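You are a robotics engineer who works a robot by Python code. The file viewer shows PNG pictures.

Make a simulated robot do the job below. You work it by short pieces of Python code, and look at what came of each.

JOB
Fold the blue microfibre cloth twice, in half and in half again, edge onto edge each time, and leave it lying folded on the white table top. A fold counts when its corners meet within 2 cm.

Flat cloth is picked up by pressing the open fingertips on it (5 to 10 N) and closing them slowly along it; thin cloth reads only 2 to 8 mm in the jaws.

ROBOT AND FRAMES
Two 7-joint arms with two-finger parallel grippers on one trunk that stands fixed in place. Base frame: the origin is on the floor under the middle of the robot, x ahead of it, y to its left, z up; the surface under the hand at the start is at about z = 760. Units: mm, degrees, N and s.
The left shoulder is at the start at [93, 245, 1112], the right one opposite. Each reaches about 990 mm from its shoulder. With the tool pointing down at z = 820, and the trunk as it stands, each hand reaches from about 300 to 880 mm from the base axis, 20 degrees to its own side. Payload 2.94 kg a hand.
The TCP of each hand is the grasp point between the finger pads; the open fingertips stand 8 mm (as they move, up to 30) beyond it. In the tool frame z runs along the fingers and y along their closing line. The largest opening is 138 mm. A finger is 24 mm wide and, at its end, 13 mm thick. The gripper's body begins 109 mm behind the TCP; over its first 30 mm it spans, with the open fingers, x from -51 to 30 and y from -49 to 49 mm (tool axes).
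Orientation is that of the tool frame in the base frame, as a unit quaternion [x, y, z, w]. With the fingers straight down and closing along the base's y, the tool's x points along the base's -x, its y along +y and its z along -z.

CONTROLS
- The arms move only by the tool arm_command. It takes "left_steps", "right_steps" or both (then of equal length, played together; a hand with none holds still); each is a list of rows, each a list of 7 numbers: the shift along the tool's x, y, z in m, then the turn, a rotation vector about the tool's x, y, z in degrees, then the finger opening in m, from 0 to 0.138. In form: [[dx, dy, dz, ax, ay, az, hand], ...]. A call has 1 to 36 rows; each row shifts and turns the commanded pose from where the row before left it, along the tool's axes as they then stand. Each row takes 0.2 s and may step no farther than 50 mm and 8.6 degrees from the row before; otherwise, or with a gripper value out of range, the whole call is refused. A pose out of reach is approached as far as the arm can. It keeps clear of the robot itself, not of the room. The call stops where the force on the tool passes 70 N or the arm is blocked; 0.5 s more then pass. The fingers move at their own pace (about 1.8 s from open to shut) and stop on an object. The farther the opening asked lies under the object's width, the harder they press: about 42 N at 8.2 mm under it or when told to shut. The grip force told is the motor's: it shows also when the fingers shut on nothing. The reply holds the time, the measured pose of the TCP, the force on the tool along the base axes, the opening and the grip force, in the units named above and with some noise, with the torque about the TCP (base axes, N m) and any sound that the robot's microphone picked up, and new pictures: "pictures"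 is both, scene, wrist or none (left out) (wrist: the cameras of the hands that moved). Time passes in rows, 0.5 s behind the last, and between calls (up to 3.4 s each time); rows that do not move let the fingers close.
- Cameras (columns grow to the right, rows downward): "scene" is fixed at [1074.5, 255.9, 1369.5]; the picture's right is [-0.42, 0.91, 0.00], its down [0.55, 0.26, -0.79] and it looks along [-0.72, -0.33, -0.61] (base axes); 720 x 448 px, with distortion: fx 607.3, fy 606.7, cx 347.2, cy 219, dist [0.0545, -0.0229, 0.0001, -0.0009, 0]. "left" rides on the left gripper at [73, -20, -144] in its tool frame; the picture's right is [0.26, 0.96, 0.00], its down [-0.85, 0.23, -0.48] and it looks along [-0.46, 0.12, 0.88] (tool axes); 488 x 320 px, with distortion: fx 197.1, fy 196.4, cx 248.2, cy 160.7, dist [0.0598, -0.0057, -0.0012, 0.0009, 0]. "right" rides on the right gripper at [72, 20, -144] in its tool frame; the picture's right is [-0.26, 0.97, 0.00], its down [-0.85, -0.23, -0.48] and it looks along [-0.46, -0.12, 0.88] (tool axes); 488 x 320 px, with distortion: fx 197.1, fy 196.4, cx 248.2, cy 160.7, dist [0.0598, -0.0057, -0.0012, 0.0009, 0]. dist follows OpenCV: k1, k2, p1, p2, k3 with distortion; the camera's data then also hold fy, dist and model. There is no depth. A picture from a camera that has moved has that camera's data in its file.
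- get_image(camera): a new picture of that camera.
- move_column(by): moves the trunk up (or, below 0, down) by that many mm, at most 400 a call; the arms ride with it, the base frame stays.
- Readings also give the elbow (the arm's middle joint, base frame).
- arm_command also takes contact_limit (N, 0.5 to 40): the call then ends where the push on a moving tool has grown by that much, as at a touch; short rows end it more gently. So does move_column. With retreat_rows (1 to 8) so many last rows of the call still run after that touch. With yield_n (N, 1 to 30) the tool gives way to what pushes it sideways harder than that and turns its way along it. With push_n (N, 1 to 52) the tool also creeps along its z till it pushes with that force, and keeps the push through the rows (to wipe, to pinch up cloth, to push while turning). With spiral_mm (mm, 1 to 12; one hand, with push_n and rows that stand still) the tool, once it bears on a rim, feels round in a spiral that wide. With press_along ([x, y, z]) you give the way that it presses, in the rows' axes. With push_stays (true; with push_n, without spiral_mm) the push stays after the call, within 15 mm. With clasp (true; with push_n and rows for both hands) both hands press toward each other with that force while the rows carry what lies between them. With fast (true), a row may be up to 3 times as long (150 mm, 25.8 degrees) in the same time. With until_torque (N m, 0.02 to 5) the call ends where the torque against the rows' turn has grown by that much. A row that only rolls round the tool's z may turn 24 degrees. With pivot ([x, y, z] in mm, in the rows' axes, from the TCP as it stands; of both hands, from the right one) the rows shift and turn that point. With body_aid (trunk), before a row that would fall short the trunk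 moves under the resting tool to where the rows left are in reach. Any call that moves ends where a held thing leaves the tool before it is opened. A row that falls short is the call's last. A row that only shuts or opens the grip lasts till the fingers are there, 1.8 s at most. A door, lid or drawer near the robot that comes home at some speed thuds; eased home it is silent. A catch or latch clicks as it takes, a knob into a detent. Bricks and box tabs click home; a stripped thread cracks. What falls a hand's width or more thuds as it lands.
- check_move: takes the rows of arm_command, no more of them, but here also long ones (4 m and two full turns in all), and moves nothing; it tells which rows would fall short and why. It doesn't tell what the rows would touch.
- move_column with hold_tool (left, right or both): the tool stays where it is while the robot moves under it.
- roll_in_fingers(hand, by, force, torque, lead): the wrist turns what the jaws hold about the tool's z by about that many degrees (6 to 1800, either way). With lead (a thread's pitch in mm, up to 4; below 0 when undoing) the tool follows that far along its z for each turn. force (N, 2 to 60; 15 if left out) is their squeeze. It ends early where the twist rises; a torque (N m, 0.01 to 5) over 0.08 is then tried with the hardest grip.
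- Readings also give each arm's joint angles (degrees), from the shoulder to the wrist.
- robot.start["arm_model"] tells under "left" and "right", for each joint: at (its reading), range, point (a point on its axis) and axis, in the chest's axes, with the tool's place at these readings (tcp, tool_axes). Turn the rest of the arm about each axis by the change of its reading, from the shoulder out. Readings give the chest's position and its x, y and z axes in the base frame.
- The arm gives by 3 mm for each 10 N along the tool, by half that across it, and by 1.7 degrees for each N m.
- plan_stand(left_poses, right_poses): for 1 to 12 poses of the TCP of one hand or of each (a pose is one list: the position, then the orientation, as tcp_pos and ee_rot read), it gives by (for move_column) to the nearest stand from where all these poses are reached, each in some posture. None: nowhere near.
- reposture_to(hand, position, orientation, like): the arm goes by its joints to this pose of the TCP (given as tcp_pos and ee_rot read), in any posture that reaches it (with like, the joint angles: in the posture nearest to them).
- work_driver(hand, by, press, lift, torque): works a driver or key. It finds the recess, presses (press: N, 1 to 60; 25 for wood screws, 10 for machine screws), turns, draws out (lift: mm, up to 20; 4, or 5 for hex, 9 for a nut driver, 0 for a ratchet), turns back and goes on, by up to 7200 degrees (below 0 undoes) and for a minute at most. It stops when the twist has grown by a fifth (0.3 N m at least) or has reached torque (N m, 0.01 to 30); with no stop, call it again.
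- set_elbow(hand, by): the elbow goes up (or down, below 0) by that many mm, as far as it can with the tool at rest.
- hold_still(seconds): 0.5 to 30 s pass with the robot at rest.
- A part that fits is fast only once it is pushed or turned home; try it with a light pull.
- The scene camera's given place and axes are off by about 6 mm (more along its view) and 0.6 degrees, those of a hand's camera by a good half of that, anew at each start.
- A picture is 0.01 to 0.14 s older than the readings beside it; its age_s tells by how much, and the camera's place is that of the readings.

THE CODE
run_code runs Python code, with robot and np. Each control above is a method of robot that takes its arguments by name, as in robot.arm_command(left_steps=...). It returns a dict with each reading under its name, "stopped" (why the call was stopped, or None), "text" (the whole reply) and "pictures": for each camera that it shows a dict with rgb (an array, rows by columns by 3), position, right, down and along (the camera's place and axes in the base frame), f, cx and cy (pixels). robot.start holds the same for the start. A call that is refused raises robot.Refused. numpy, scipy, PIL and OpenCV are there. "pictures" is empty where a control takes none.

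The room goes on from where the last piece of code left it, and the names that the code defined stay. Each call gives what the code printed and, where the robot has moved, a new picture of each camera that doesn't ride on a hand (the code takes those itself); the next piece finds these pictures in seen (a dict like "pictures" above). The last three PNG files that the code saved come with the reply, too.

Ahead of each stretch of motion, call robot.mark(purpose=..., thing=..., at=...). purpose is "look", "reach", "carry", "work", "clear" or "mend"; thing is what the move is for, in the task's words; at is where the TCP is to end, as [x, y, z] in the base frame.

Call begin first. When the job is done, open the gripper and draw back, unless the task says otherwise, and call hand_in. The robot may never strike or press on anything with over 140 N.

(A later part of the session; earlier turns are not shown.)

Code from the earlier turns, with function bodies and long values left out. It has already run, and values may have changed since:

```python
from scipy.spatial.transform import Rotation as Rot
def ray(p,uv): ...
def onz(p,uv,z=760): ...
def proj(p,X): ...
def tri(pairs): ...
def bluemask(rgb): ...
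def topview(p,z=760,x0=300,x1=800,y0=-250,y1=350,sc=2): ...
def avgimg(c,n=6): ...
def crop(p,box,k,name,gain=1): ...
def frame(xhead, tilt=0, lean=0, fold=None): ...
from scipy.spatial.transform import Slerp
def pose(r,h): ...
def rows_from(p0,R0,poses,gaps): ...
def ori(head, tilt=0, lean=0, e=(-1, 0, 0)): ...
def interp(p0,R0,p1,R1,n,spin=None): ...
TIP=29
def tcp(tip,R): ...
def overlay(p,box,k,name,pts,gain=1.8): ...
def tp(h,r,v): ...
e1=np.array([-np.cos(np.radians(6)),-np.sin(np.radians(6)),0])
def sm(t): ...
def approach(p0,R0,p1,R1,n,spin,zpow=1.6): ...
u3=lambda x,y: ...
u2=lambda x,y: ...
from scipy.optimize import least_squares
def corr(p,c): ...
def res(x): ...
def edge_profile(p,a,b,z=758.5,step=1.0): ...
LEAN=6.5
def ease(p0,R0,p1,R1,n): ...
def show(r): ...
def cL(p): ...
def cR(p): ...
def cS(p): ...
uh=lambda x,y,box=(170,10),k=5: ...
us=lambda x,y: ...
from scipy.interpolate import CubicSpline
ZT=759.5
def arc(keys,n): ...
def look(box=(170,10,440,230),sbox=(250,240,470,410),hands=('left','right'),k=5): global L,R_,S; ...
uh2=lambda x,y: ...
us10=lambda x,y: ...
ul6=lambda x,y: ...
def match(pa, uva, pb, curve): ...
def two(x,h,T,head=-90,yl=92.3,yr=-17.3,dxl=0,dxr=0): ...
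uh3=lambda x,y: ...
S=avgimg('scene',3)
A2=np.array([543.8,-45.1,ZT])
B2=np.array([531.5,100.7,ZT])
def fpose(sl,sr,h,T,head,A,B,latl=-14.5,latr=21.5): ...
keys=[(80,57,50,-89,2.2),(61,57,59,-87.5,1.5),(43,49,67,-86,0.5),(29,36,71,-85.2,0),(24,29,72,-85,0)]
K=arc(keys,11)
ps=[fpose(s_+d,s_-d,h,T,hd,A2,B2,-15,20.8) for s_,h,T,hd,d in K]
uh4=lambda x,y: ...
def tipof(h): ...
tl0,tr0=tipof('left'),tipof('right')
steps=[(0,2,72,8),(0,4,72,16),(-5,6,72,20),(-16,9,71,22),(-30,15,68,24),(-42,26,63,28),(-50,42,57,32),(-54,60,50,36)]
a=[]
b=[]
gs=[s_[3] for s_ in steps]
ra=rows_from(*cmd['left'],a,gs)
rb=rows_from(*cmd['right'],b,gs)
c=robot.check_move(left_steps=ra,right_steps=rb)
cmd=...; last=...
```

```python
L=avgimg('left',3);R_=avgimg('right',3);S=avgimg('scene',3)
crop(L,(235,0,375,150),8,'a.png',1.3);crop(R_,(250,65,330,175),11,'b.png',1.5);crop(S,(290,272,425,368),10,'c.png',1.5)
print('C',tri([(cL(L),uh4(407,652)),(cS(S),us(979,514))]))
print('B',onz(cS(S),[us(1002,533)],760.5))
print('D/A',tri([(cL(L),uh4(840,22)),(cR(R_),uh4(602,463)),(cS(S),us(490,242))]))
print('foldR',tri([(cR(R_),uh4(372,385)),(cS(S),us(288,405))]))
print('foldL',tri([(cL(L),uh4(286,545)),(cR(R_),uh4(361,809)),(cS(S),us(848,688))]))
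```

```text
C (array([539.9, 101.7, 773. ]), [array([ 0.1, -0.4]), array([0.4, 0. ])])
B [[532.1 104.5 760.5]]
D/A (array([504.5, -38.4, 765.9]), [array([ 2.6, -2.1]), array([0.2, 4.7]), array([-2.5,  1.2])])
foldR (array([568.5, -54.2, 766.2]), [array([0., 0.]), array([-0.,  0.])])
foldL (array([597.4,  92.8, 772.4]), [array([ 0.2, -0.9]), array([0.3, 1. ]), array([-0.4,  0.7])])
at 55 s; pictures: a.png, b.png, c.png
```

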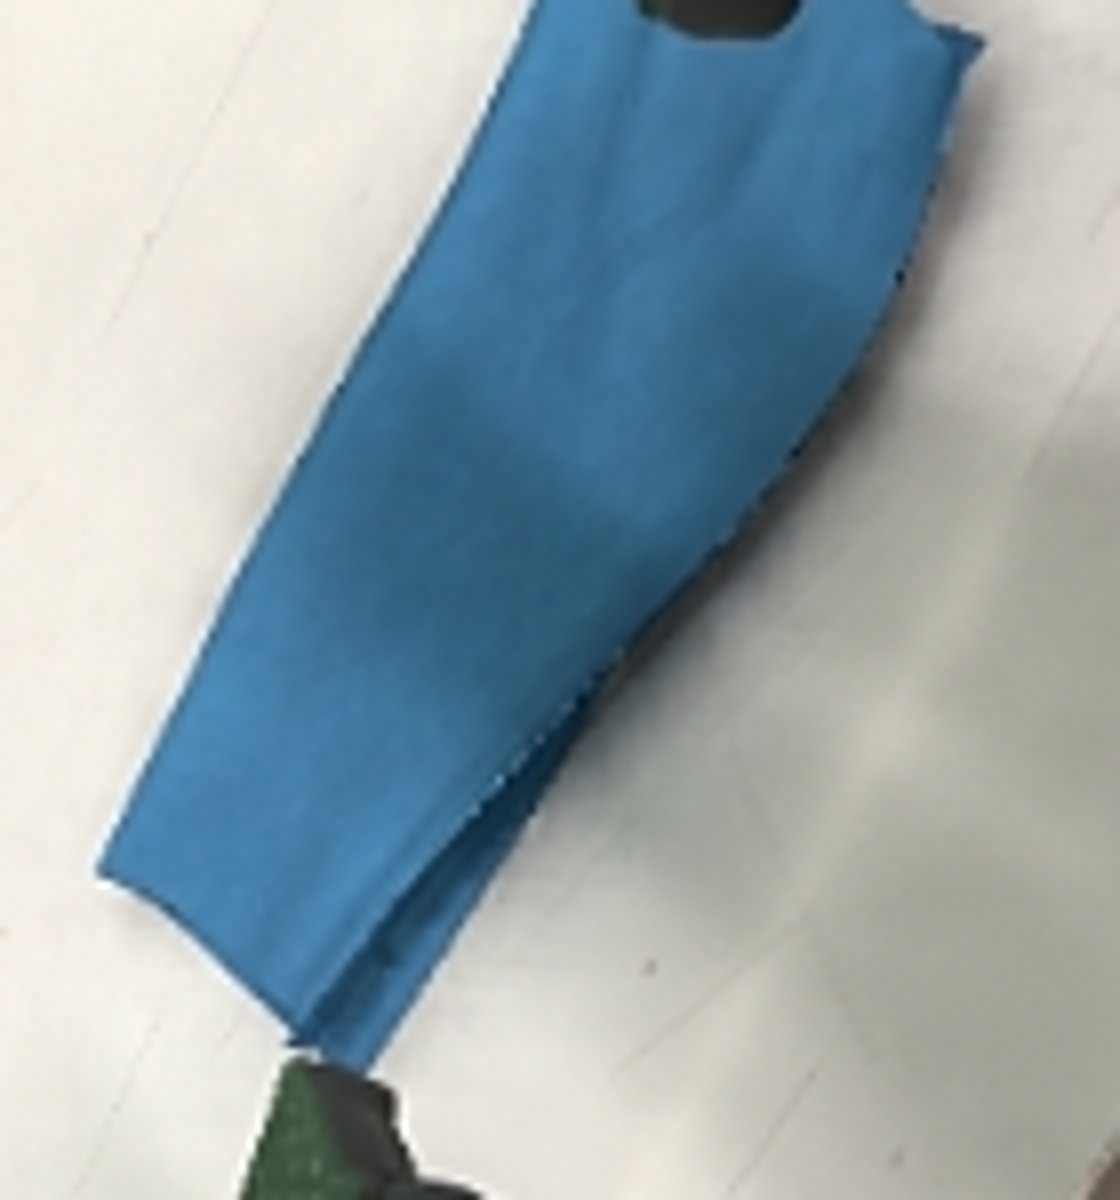

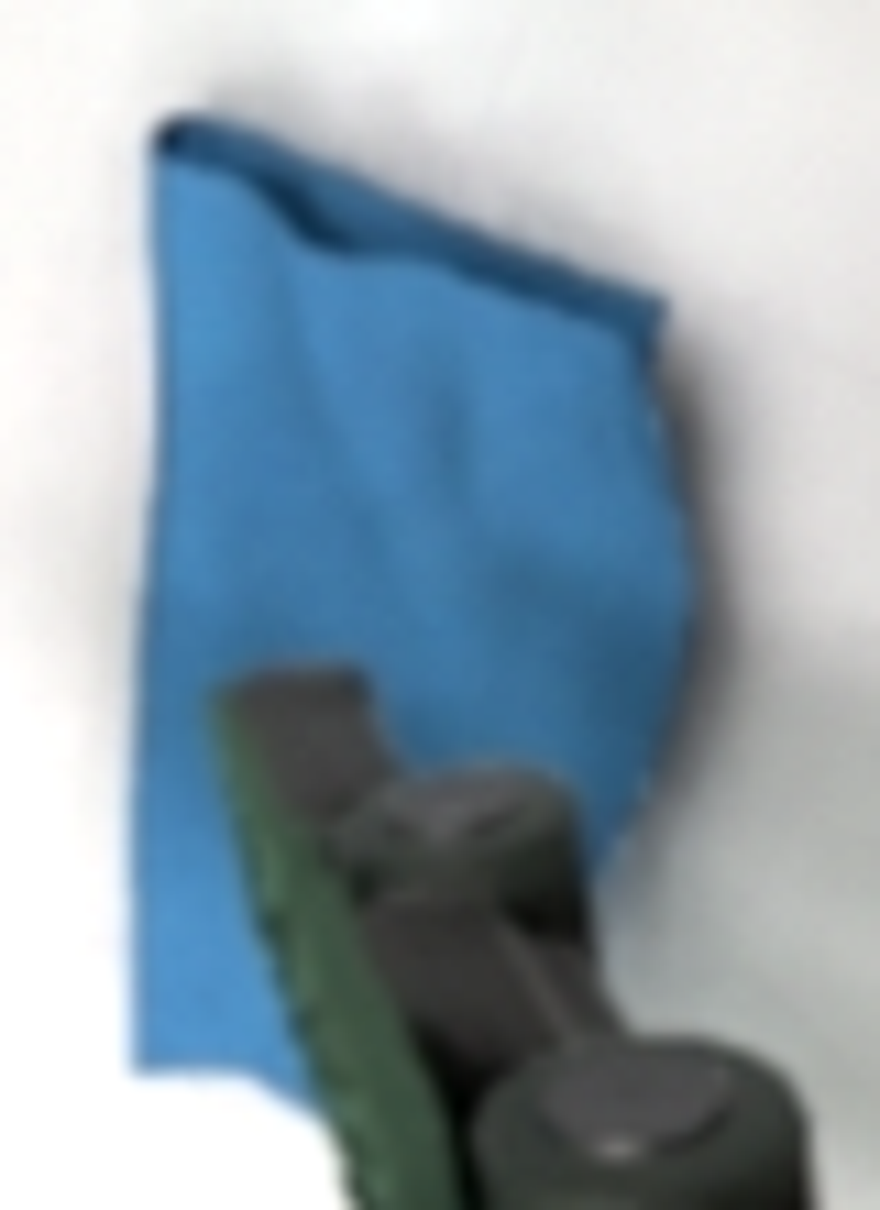

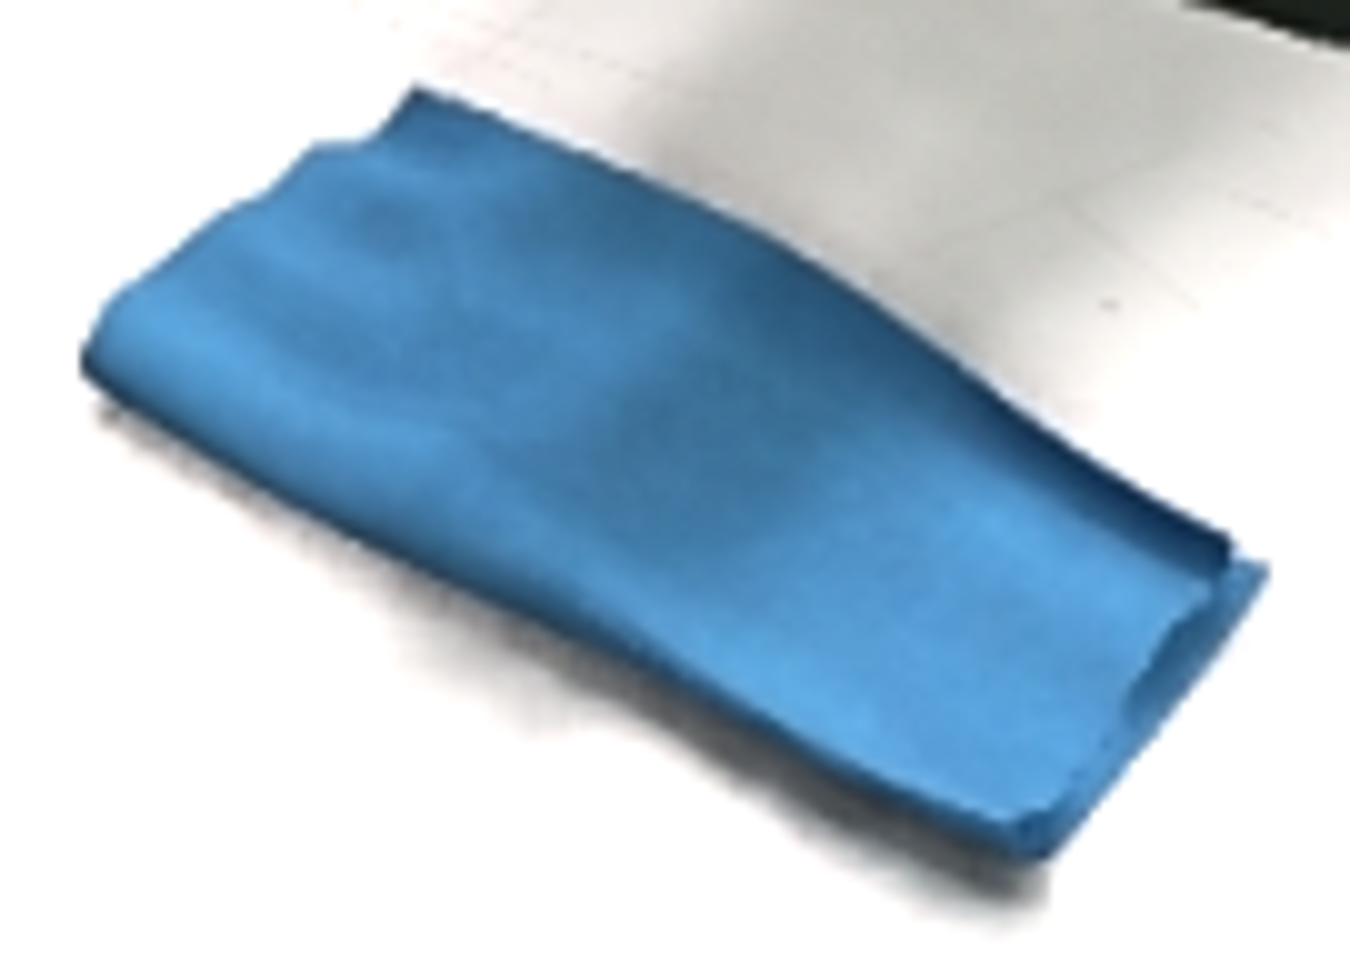

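```python
ua=lambda x,y:uh(x,y,(235,0),8);ub=lambda x,y:uh(x,y,(250,65),11);uc=lambda x,y:uh(x,y,(290,272),10)
print('A',tri([(cL(L),ua(987,40)),(cR(R_),ub(670,300))]),onz(cR(R_),[ub(670,300)],760))
print('D',tri([(cL(L),ua(935,27)),(cR(R_),ub(627,335)),(cS(S),uc(414,83))]))
print('left end bottom',onz(cS(S),[uc(1270,568),uc(1160,715),uc(1050,860)],760.5))
print('right end bottom',onz(cR(R_),[ub(670,300),ub(440,215),ub(230,118)],760.5))
print(last['right_elbow'],last['right_joint angles'],last['left_elbow'],last['left_joint angles'])
H2=79.5
f2=np.array([np.cos(np.radians(H2)),np.sin(np.radians(H2)),0]);e2=-f2;w2=np.array([f2[1],-f2[0],0])
EL=np.array([565.5,99.5,ZT]) # middle of left end
Rp=ori(H2+90,0,0,e2)
tip2=EL+e2*22
hov=tcp(tip2+[0,0,48],Rp)
def glide(p0,R0,p1,R1,n,bump=0):
    sl=Slerp([0,1],Rot.concatenate([R0,R1]));out=[]
    t0=p0+R0.apply([0,0,TIP]);t1=p1+R1.apply([0,0,TIP])
    for t in np.arange(1,n+1)/n:
        u=0.55*t+0.45*sm(t);R=sl(u);out.append((tcp(t0+(t1-t0)*u+np.array([0,0,bump*np.sin(np.pi*u)]),R),R))
    return out
N=18
b=glide(*cmd['right'],hov,Rp,N,12)
RLp=ori(-100,20,LEAN,e1)
a=glide(*cmd['left'],tcp([520,330,900],RLp),RLp,12);a+= [a[-1]]*(N-12)
ra=rows_from(*cmd['left'],a,[36]*N);rb=rows_from(*cmd['right'],b,[36]*N)
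print(max(np.linalg.norm(r[3:6]) for r in ra+rb))
print(robot.check_move(left_steps=ra,right_steps=rb)['text'])
more=[(tcp(tip2+[0,0,3],Rp),Rp)]
for d,h,T in [(12,35,15),(50,57,42),(90,45,66),(110,28,75),(150,50,65)]:
    R=ori(H2+90,T,0,e2);more.append((tcp(tip2+e2*d+[0,0,h],R),R))
print(robot.check_move(left_steps=rows_from(*cmd['left'],a+[a[-1]]*6,[36]*(N+6)),right_steps=rows_from(*cmd['right'],b+more,[36]*(N+6)))['text'])
```

```text
A (array([510.4, -39.5, 757.2]), [array([0.2, 0. ]), array([-0.2, -0. ])]) [[508.2 -40.9 760. ]]
D (array([507.5, -37. , 769.4]), [array([ 3.3, -1.1]), array([-0.9,  4.1]), array([-2.3,  0.9])])
left end bottom [[532.1 104.5 760.5]
 [561.8 100.1 760.5]
 [589.7  95.8 760.5]]
right end bottom [[507.9 -41.2 760.5]
 [535.  -46.6 760.5]
 [563.1 -54.2 760.5]]
[279.3, -333.3, 791.0] [36.4, 21.4, -59.3, 143.7, -9.1, -110.2, -27.9] [408.0, 222.7, 1334.4] [132.7, 30.0, -122.2, 143.2, -138.0, 76.8, 67.3]
7.888379379863084
left hand would fall short: row 2, 3, 4, 5, 6 (row 2: joint 4 at its end (1 is at the shoulder); short by 16.0 mm and 2.0 degrees; another posture of the arm reaches the last pose; with body_aid the robot looks for a place from which the rows are in reach)
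right hand would fall short: row 4, 5, 6, 7, 8, 9, 10, 11, 12, 13, 14, 15, 16, 17, 18 (row 4: the arm would meet the other arm; short by 5.0 mm and 4.0 degrees; another posture of the arm reaches the last pose; with body_aid the robot looks for a place from which the rows are in reach)
left hand would fall short: row 2, 3, 4, 5, 6 (row 2: joint 4 at its end (1 is at the shoulder); short by 16.0 mm and 2.0 degrees; another posture of the arm reaches the last pose; with body_aid the robot looks for a place from which the rows are in reach)
right hand would fall short: row 4, 5, 6, 7, 8, 9, 10, 11, 12, 13, 14, 15, 16, 17, 18, 19, 20, 21, 22, 23, 24 (row 4: the arm would meet the other arm; short by 5.0 mm and 4.0 degrees; another posture of the arm reaches the last pose; with body_aid the robot looks for a place from which the rows are in reach)
at 55 s; pictures: scene
```

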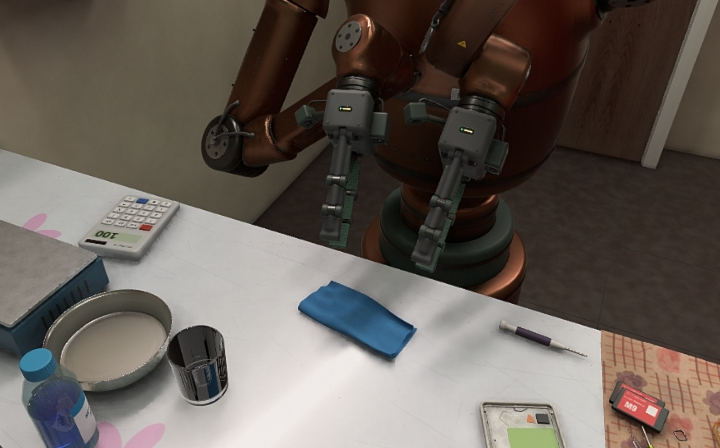

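```python
AM=robot.start['arm_model']
def fk(h,q,r=None):
    r=r or last;m=AM[h];Rm=np.eye(3);t=np.zeros(3);pts=[]
    for i in range(7):
        ax=np.array(m['axis'][i]);ax=ax/np.linalg.norm(ax);p=np.array(m['point'][i]);pts.append(Rm@p+t)
        Ri=Rot.from_rotvec(ax*np.radians(q[i]-m['at'][i])).as_matrix();t=Rm@(p-Ri@p)+t;Rm=Rm@Ri
    Cx=np.array(r['chest axes']).T;c=np.array(r['chest position'])
    return Cx@(Rm@np.array(m['tcp'])+t)+c,Rot.from_matrix(Cx@Rm@np.array(m['tool_axes']).T),np.array(pts)@Cx.T+c
for h in ('left','right'):
    p,R,pts=fk(h,last[h+'_joint angles']);print(h,p,last[h+'_tcp_pos'],R.as_quat().round(3).tolist(),last[h+'_ee_rot'],pts[3])
def ik(h,p,R,like):
    rg=np.array(AM[h]['range'])
    def f(q):
        a,B,_=fk(h,q);return np.r_[a-p,(B*R.inv()).as_rotvec(degrees=True)*5,(q-like)*0.02]
    s_=least_squares(f,np.clip(like,rg[:,0]+1,rg[:,1]-1),bounds=(rg[:,0],rg[:,1]));return s_.x,np.abs(s_.fun[:6]).max()
def jpath(h,q1,n=8):
    q0=np.array(last[h+'_joint angles'])
    for t in np.linspace(0,1,n+1):
        p,R,pts=fk(h,q0+(q1-q0)*t);print('  tip',p+R.apply([0,0,TIP]),'z',R.apply([0,0,1]).round(2).tolist(),'elbow',pts[3],'wrist',pts[5])
qR,e=ik('right',hov,Rp,np.array([85,32,-62,98,82,-92,70.]));print('R',qR,e);jpath('right',qR)
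RLp=ori(-90,0,0,e1);pLp=np.array([540,320,925.])
qL,e=ik('left',pLp,RLp,np.array([70,72,-48,100,-90,100,-45.]));print('L',qL,e);jpath('left',qL)
```

```text
left [480.7  98.8 866.6] [482.0, 99.1, 866.9] [0.651, -0.627, 0.325, -0.278] [0.65, -0.628, 0.325, -0.278] [ 408.9  221.1 1335.8]
right [490.5 -29.1 867.5] [491.2, -29.0, 866.4] [0.684, -0.592, 0.247, -0.347] [0.683, -0.592, 0.247, -0.348] [ 278.4 -334.8  793.2]
R [ 85.8  24.5 -65.6  99.6  81.  -97.2 100.7] 0.002453451081441389
  tip [512.2 -23.9 849. ] z [0.75, 0.18, -0.64] elbow [ 278.4 -334.8  793.2] wrist [ 298.2  -76.  1031.2]
  tip [524.6  12.5 824.6] z [0.67, 0.2, -0.71] elbow [ 313.6 -328.7  816.1] wrist [ 331.8  -46.1 1027.5]
  tip [534.8  38.4 801.8] z [0.59, 0.2, -0.78] elbow [ 346.1 -321.6  842.4] wrist [ 365.8  -18.5 1025.3]
  tip [543.6  54.9 783.2] z [0.5, 0.17, -0.85] elbow [ 375.6 -313.7  872. ] wrist [ 400.     6.1 1025.6]
  tip [551.1  64.1 770.9] z [0.41, 0.13, -0.9] elbow [ 401.5 -305.   904.5] wrist [ 434.3   27.4 1029.2]
  tip [557.2  68.3 766.4] z [0.31, 0.08, -0.95] elbow [ 423.8 -295.8  939.4] wrist [ 468.3   45.1 1037.1]
  tip [561.2  70.3 770.7] z [0.21, 0.04, -0.98] elbow [ 442.  -286.1  976.5] wrist [ 501.5   59.3 1050.1]
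  tip [562.8  72.7 784.4] z [0.1, 0.01, -0.99] elbow [ 456.1 -276.1 1015.3] wrist [ 532.9   70.1 1068.7]
  tip [561.5  77.9 807.5] z [-0.0, 0.0, -1.0] elbow [ 465.8 -265.9 1055.3] wrist [ 561.5   78.  1093.4]
L [ 68.4  77.4 -45.7 100.7 -87.3  99.6 -51.1] 0.0007238753715377008
  tip [503.1  97.4 848.2] z [0.77, -0.05, -0.63] elbow [ 408.9  221.1 1335.8] wrist [ 282.5  110.6 1029.6]
  tip [511.7  82.  843.4] z [0.74, 0.0, -0.67] elbow [ 428.1  268.4 1300.6] wrist [ 300.    81.5 1035.6]
  tip [522.9  81.7 843.4] z [0.68, 0.06, -0.73] elbow [ 437.1  316.6 1263.9] wrist [ 327.4   63.4 1051.2]
  tip [535.   96.2 845.8] z [0.6, 0.12, -0.79] elbow [ 435.5  364.5 1227.6] wrist [ 364.6   61.2 1072.7]
  tip [545.6 124.1 849.6] z [0.48, 0.16, -0.86] elbow [ 423.6  411.2 1194. ] wrist [ 408.3   77.9 1096.1]
  tip [552.5 163.3 855. ] z [0.35, 0.17, -0.92] elbow [ 402.2  455.2 1165.1] wrist [ 453.6  114.7 1118.9]
  tip [554.3 210.9 863.3] z [0.21, 0.14, -0.97] elbow [ 372.5  495.5 1142.6] wrist [ 494.2  170.2 1139.9]
  tip [550.2 264.2 876.3] z [0.09, 0.08, -0.99] elbow [ 336.5  530.9 1128.2] wrist [ 524.4  240.6 1160.1]
  tip [540. 320. 896.] z [-0.0, 0.0, -1.0] elbow [ 296.5  560.3 1122.7] wrist [ 540.   320.1 1181.9]
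at 55 s; pictures: none, as the robot has not moved
```

```python
def path(keys,n):
    # keys: (tipx,tipy,tipz,heading,tilt,lean) ; tilt toward the robot
    keys=np.array(keys,float);cs=CubicSpline(keys[:,0],keys[:,1:],bc_type='natural');out=[]
    for t in np.arange(1,n+1)/n:
        x,y,z,hd,T,ln=cs(0.7*t+0.3*sm(t));R=ori(hd,T,ln,e1);out.append((tcp([x,y,z],R),R))
    return out
tl0,tr0=tipof('left'),tipof('right');th=tip2+[0,0,48]
best=None
for N in (18,):
  for (lx,ly,lz,lh) in ((560,330,890,-85),(600,330,890,-100)):
    a=path([(0,*tl0,-85,50,LEAN),(.3,tl0[0]+40,175,860,-85,28,LEAN),(.65,lx-5,280,880,lh,6,3),(1,lx,ly,lz,lh,0,0)],N)
    b=path([(0,*tr0,-85,50,-LEAN),(.3,545,-15,850,-105,27,-LEAN),(.65,560,35,838,-155,6,-3),(1,*th,H2+90-360,0,0)],N)
    ra=rows_from(*cmd['left'],a,[36]*N);rb=rows_from(*cmd['right'],b,[36]*N)
    print(N,lx,max(np.linalg.norm(r[3:6]) for r in ra+rb),robot.check_move(left_steps=rows_from(*cmd['left'],a+[a[-1]]*6,[36]*(N+6)),right_steps=rows_from(*cmd['right'],b+more,[36]*(N+6)))['text'])
print([int(np.linalg.norm(p+R.apply([85,-22,-155])-q-Q.apply([0,0,-145]))) for (p,R),(q,Q) in zip(a,b)])
```

```text
18 560 10.853371574806195 every row is in reach
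18 600 10.853371574806195 every row is in reach
[91, 103, 116, 129, 141, 153, 162, 170, 177, 183, 187, 190, 192, 193, 193, 193, 194, 194]
at 55 s; pictures: scene
```

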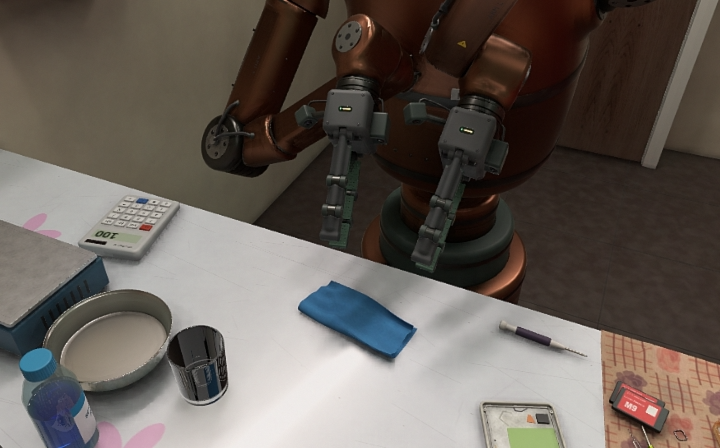

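```python
N=23;lx,ly,lz,lh=560,330,890,-85
a=path([(0,*tl0,-85,50,LEAN),(.3,tl0[0]+40,175,860,-85,28,LEAN),(.65,lx-5,280,880,lh,6,3),(1,lx,ly,lz,lh,0,0)],N)
b=path([(0,*tr0,-85,50,-LEAN),(.3,545,-15,850,-105,27,-LEAN),(.65,560,35,838,-153,6,-3),(1,*th,H2+90-360,0,0)],N)
ra=rows_from(*cmd['left'],a,[36]*N);rb=rows_from(*cmd['right'],b,[36]*N)
c=robot.check_move(left_steps=ra,right_steps=rb);mx=max(np.linalg.norm(r[3:6]) for r in ra+rb);print(c['text'],mx)
if 'every row' in c['text'] and mx<8.6:
    robot.mark(purpose='reach',thing='left end of the folded blue microfibre cloth',at=[float(v) for v in b[-1][0]])
    last=robot.arm_command(left_steps=ra,right_steps=rb,pictures='both');show(last);print(a[-1][0],b[-1][0],last['left_tcp_pos'],last['right_tcp_pos'],last['right_elbow'],last['right_joint angles'])
    cmd={'left':a[-1],'right':b[-1]}
    look((90,40,330,220),hands=('right',),k=6)
```

```text
every row is in reach 8.182916686705125
left tip [561.  330.4 889.3] F [0.1, 0.9, 0.2] T [-0.01, 0.03, -0.02] gap 36.4 grip 0.1
right tip [562.1  78.  807.5] F [-0.5, -0.5, -0.4] T [0.05, -0.02, 0.02] gap 36.1 grip 0.0
stopped None clock 60.3 []
[560. 330. 919.] [561.5  77.9 836.5] [560.8, 330.4, 918.3] [562.0, 78.0, 836.5] [464.1, -265.5, 1048.6] [84.6, 24.0, -64.4, 99.5, 79.8, -98.4, 100.4]
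at 60 s; pictures: scene, b.png, c.png
```

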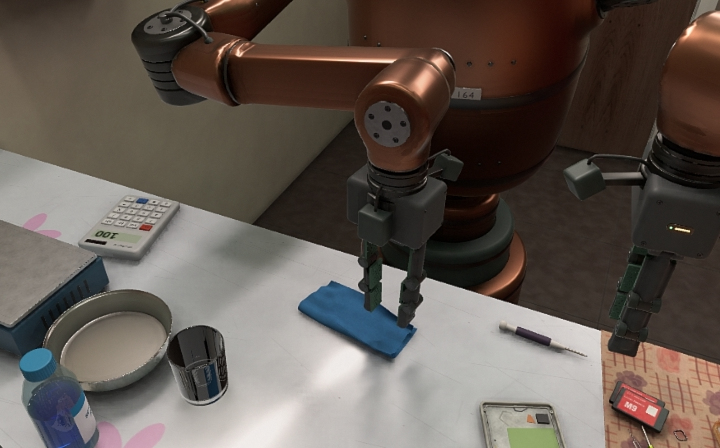

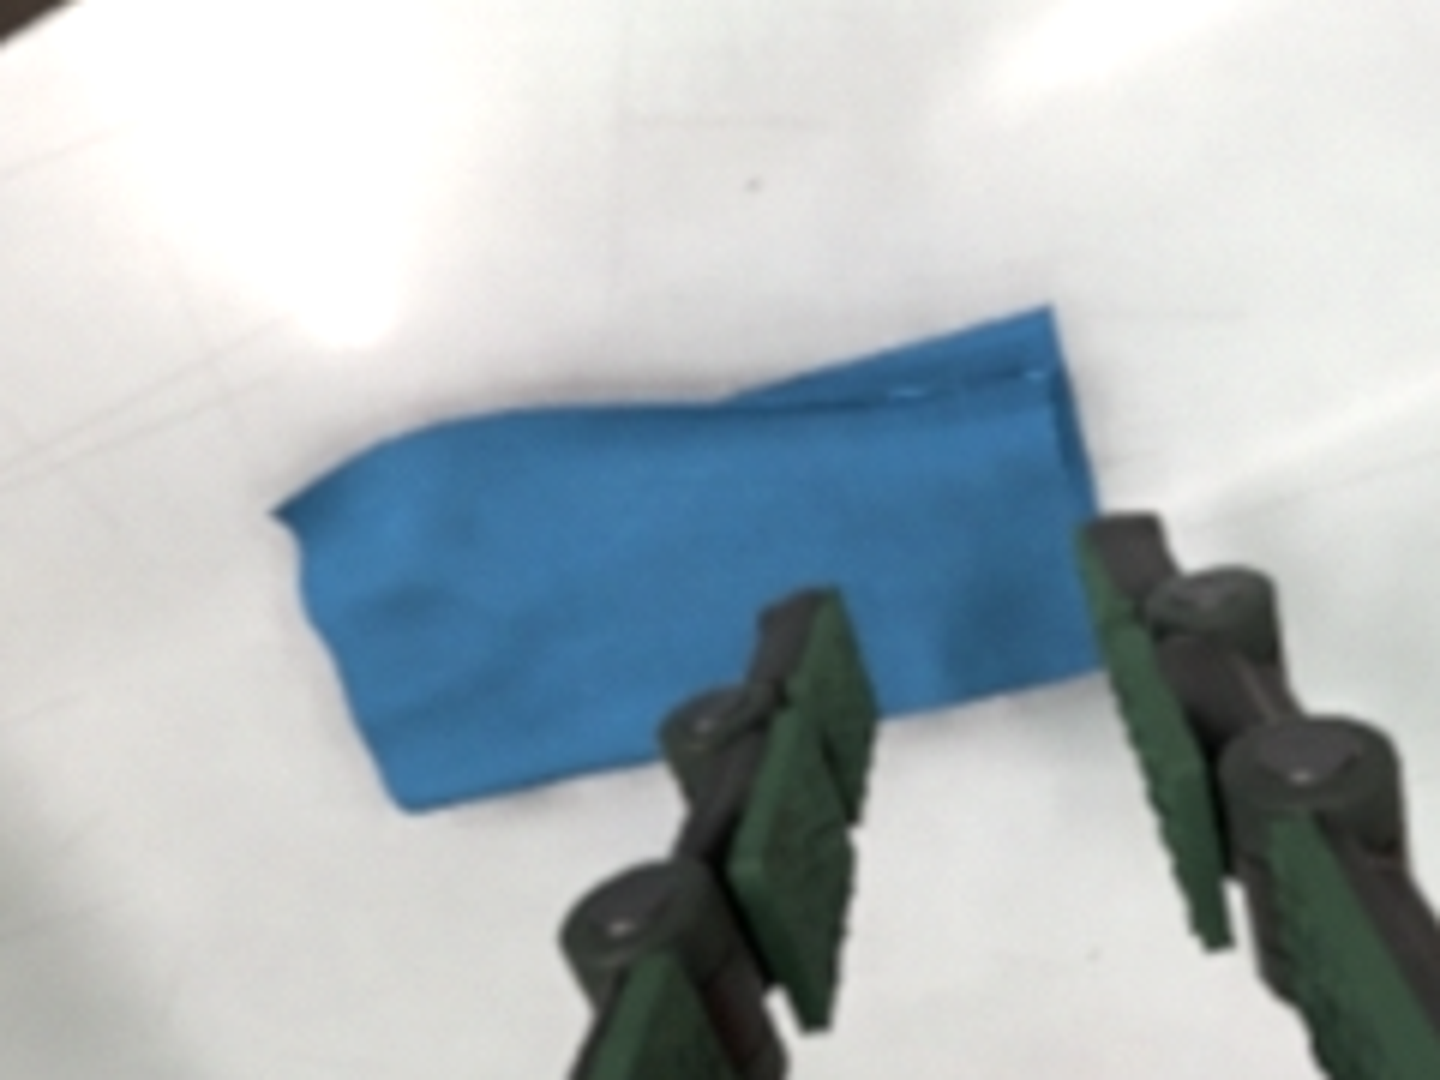

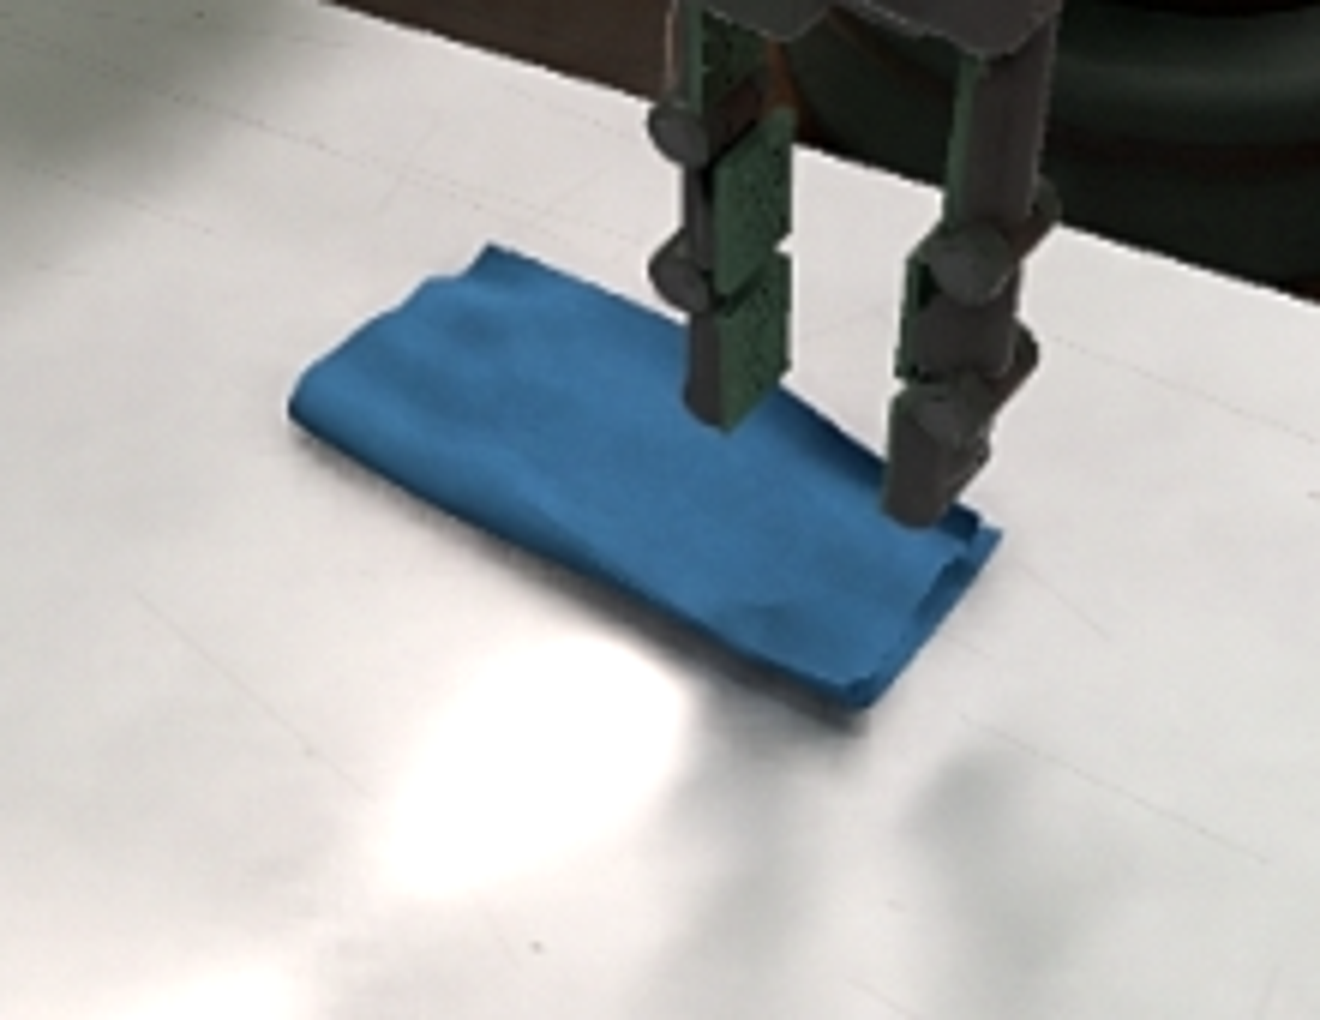

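```python
uh5=lambda x,y:uh(x,y,(90,40),6)
print('B',tri([(cR(R_),uh5(1052,303)),(cS(S),us(1002,533))]))
print('C',tri([(cR(R_),uh5(1049,372)),(cS(S),us(979,514))]))
print('D',tri([(cR(R_),uh5(269,514)),(cS(S),us(490,242))]))
print('foldR',tri([(cR(R_),uh5(405,812)),(cS(S),us(290,398))]))
for nm,X in (('bottom edge',onz(cR(R_),[uh5(1052,303),uh5(1075,405),uh5(1098,510)],760.5)),('top edge',onz(cR(R_),[uh5(1052,410),uh5(1060,460),uh5(1075,510)],766)),('fold',onz(cR(R_),[uh5(1100,668),uh5(900,715),uh5(600,773),uh5(410,815)],767))):
    print(nm,np.c_[(X-EL)@e2,(X-EL)@w2].tolist())
```

```text
B (array([531.4, 106.1, 760. ]), [array([-1.3,  1.1]), array([1.3, 0.2])])
C (array([539., 102., 772.]), [array([-0.8,  0.6]), array([0.8, 0.2])])
D (array([502.8, -35.4, 768. ]), [array([ 0.2, -0.1]), array([-0.1, -0.1])])
foldR (array([565.9, -55.5, 766. ]), [array([ 0.4, -0.2]), array([-0.2, -0.3])])
bottom edge [[-1.811126933298579, -35.55357572852118], [-2.058471921287142, -17.334440919389124], [-2.176824798116798, 3.1529103951539494]]
top edge [[2.26557623984451, -18.95409779493119], [2.813462000538215, -9.79546195383663], [2.1394801688093996, 0.1141784070978379]]
fold [[4.166953495066294, 32.83311233807733], [45.44709233619522, 32.75480218910555], [109.40500991435043, 29.866118593531112], [151.64725242276967, 29.221621981115334]]
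at 60 s; pictures: none, as the robot has not moved
```

```python
tip2=EL+e2*23.5+w2*1.5
b=ease(*cmd['right'],tcp(tip2+[0,0,10],Rp),Rp,4)
robot.mark(purpose='reach',thing='left end of the folded blue microfibre cloth',at=[float(v) for v in tcp(tip2+[0,0,4],Rp)])
last=robot.arm_command(right_steps=rows_from(*cmd['right'],b,[36]*4));show(last)
cmd['right']=b[-1]
last=robot.arm_command(right_steps=[[0,0,0,0,0,0,.036]]*6,push_n=8,pictures='both');show(last)
look((90,40,330,220),hands=('right',),k=6)
```

```text
left tip [560.9 330.3 889.2] F [-1.2, 0.2, 0.3] T [0.0, 0.0, -0.03] gap 36.4 grip 0.0
right tip [564.3  75.2 769.7] F [-0.2, 0.0, 0.5] T [0.03, -0.02, 0.01] gap 36.1 grip 0.1
stopped None clock 61.7 []
left tip [559.7 331.4 889.3] F [0.2, -0.5, -0.4] T [0.02, -0.02, 0.0] gap 36.4 grip 0.1
right tip [564.9  74.2 763.2] F [0.0, -1.4, 11.6] T [-0.17, 0.05, 0.01] gap 36.1 grip 0.0
stopped None clock 63.0 []
at 63 s; pictures: scene, b.png, c.png
```

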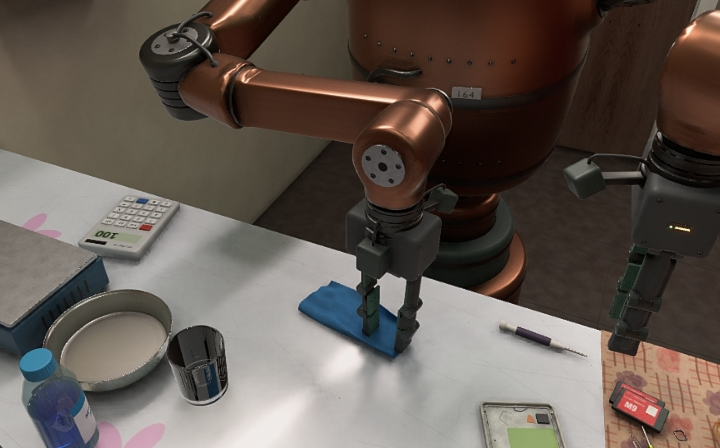

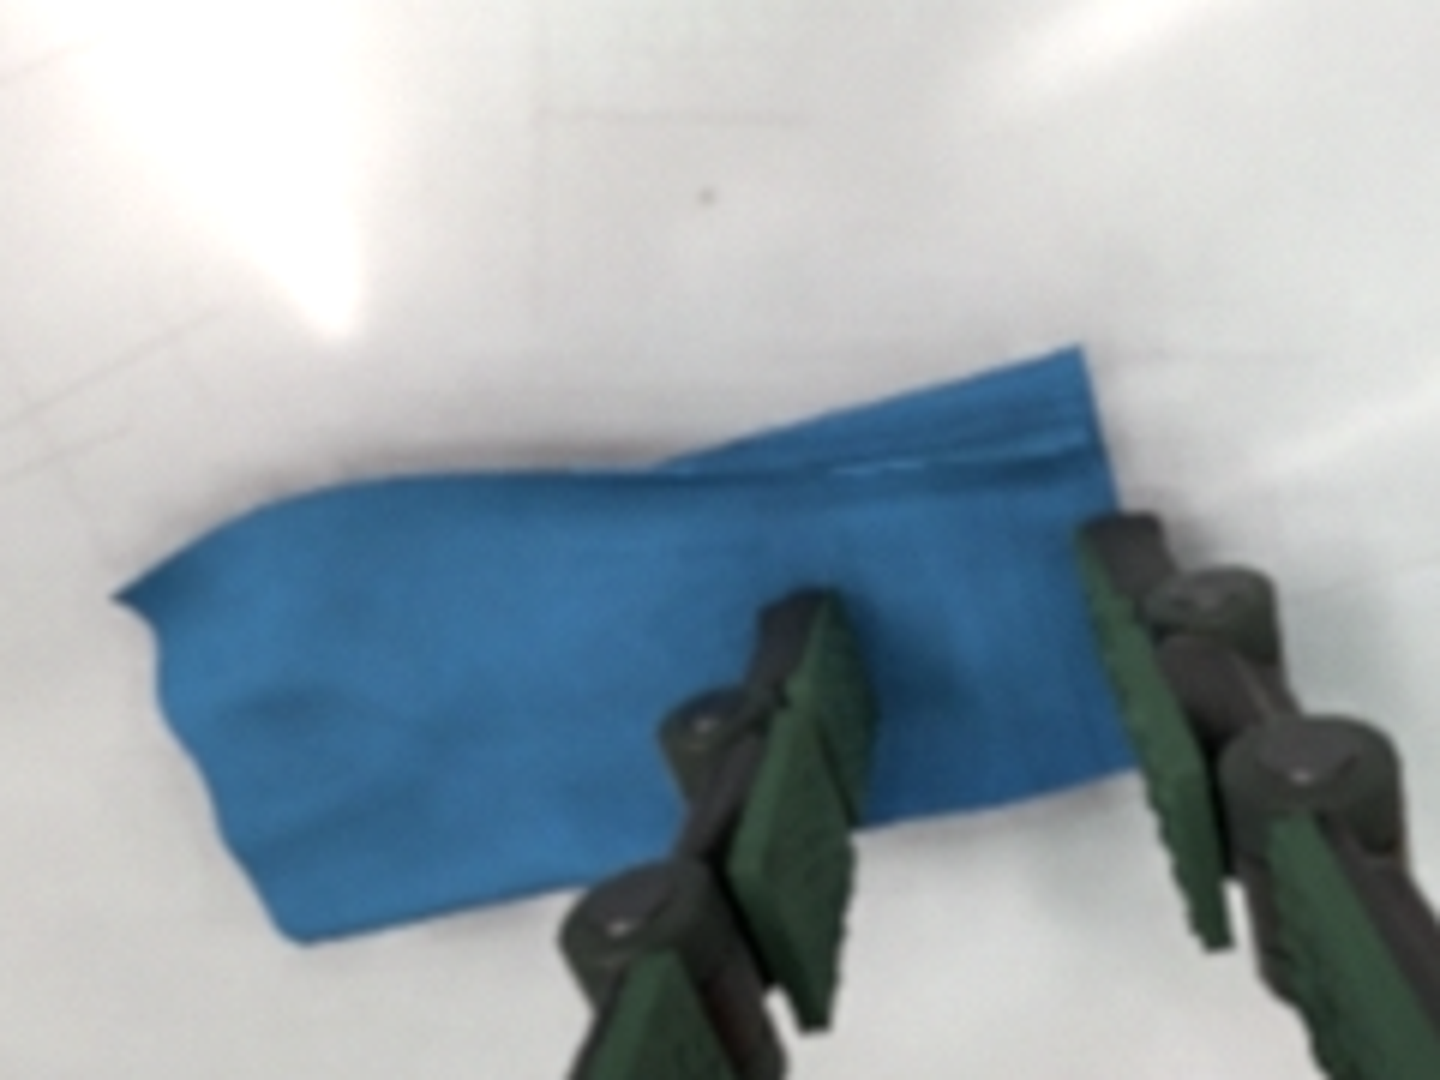

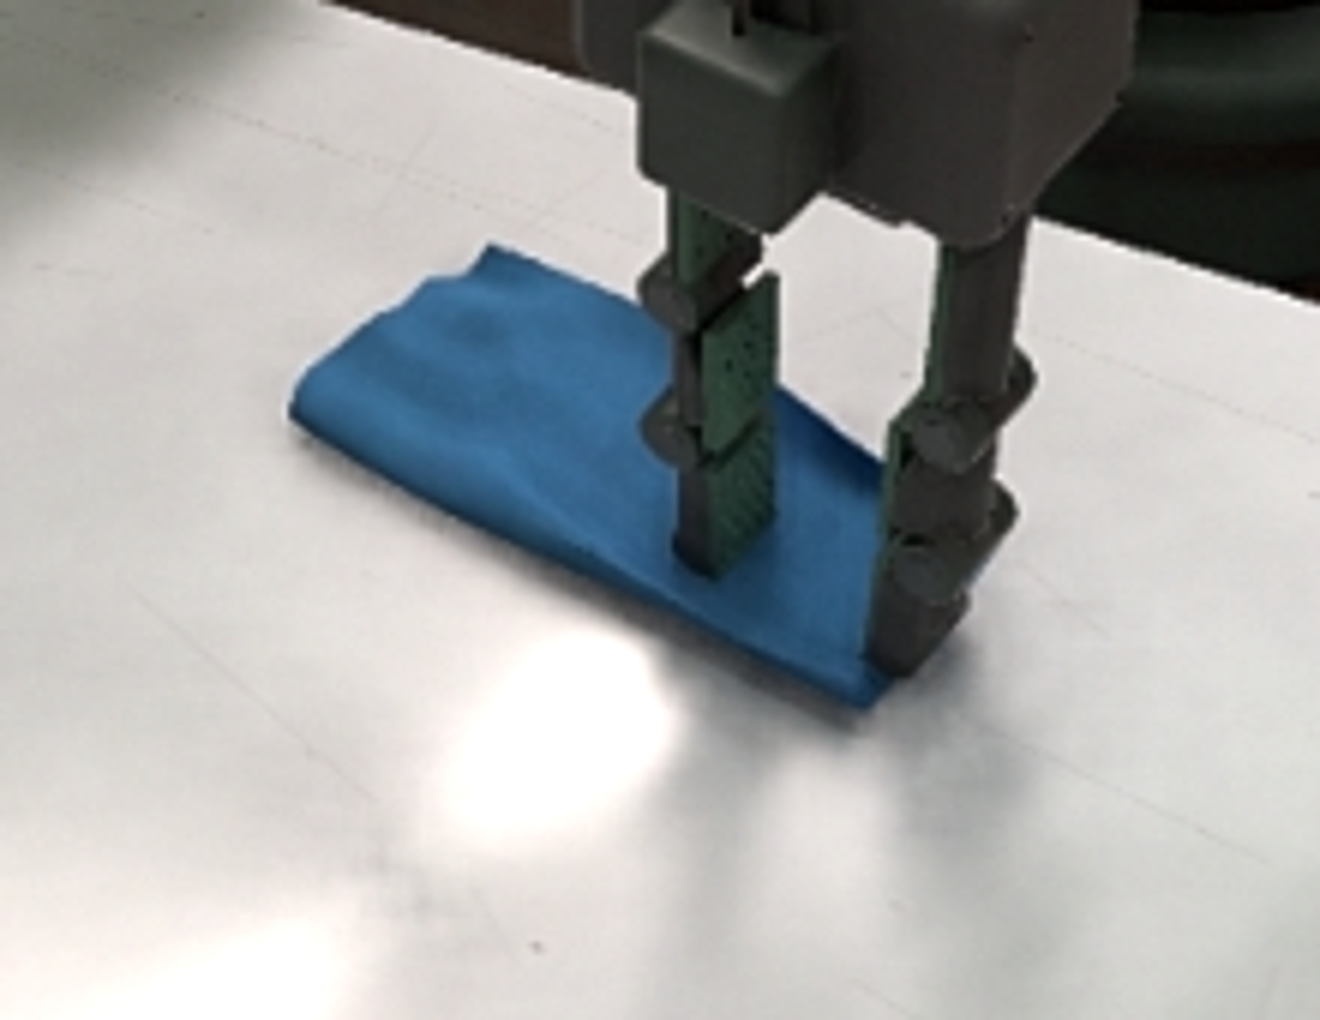

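```python
robot.mark(purpose='work',thing='blue microfibre cloth: pinch the left end',at=[float(v) for v in last['right_tcp_pos']])
gs=list(np.linspace(36,0,11)[1:])+[0]
last=robot.arm_command(right_steps=[[0,0,0,0,0,0,float(g)/1000] for g in gs],push_n=8,pictures='both');show(last)
look((90,40,330,220),hands=('right',),k=6)
```

```text
left tip [559.9 331.5 889.5] F [0.4, -0.5, 0.1] T [-0.01, 0.03, 0.0] gap 36.4 grip 0.1
right tip [563.3  75.9 760.1] F [-0.6, -0.1, 8.5] T [-0.06, -0.06, 0.0] gap 2.4 grip 41.7
stopped None clock 77.1 []
at 77 s; pictures: scene, b.png, c.png
```

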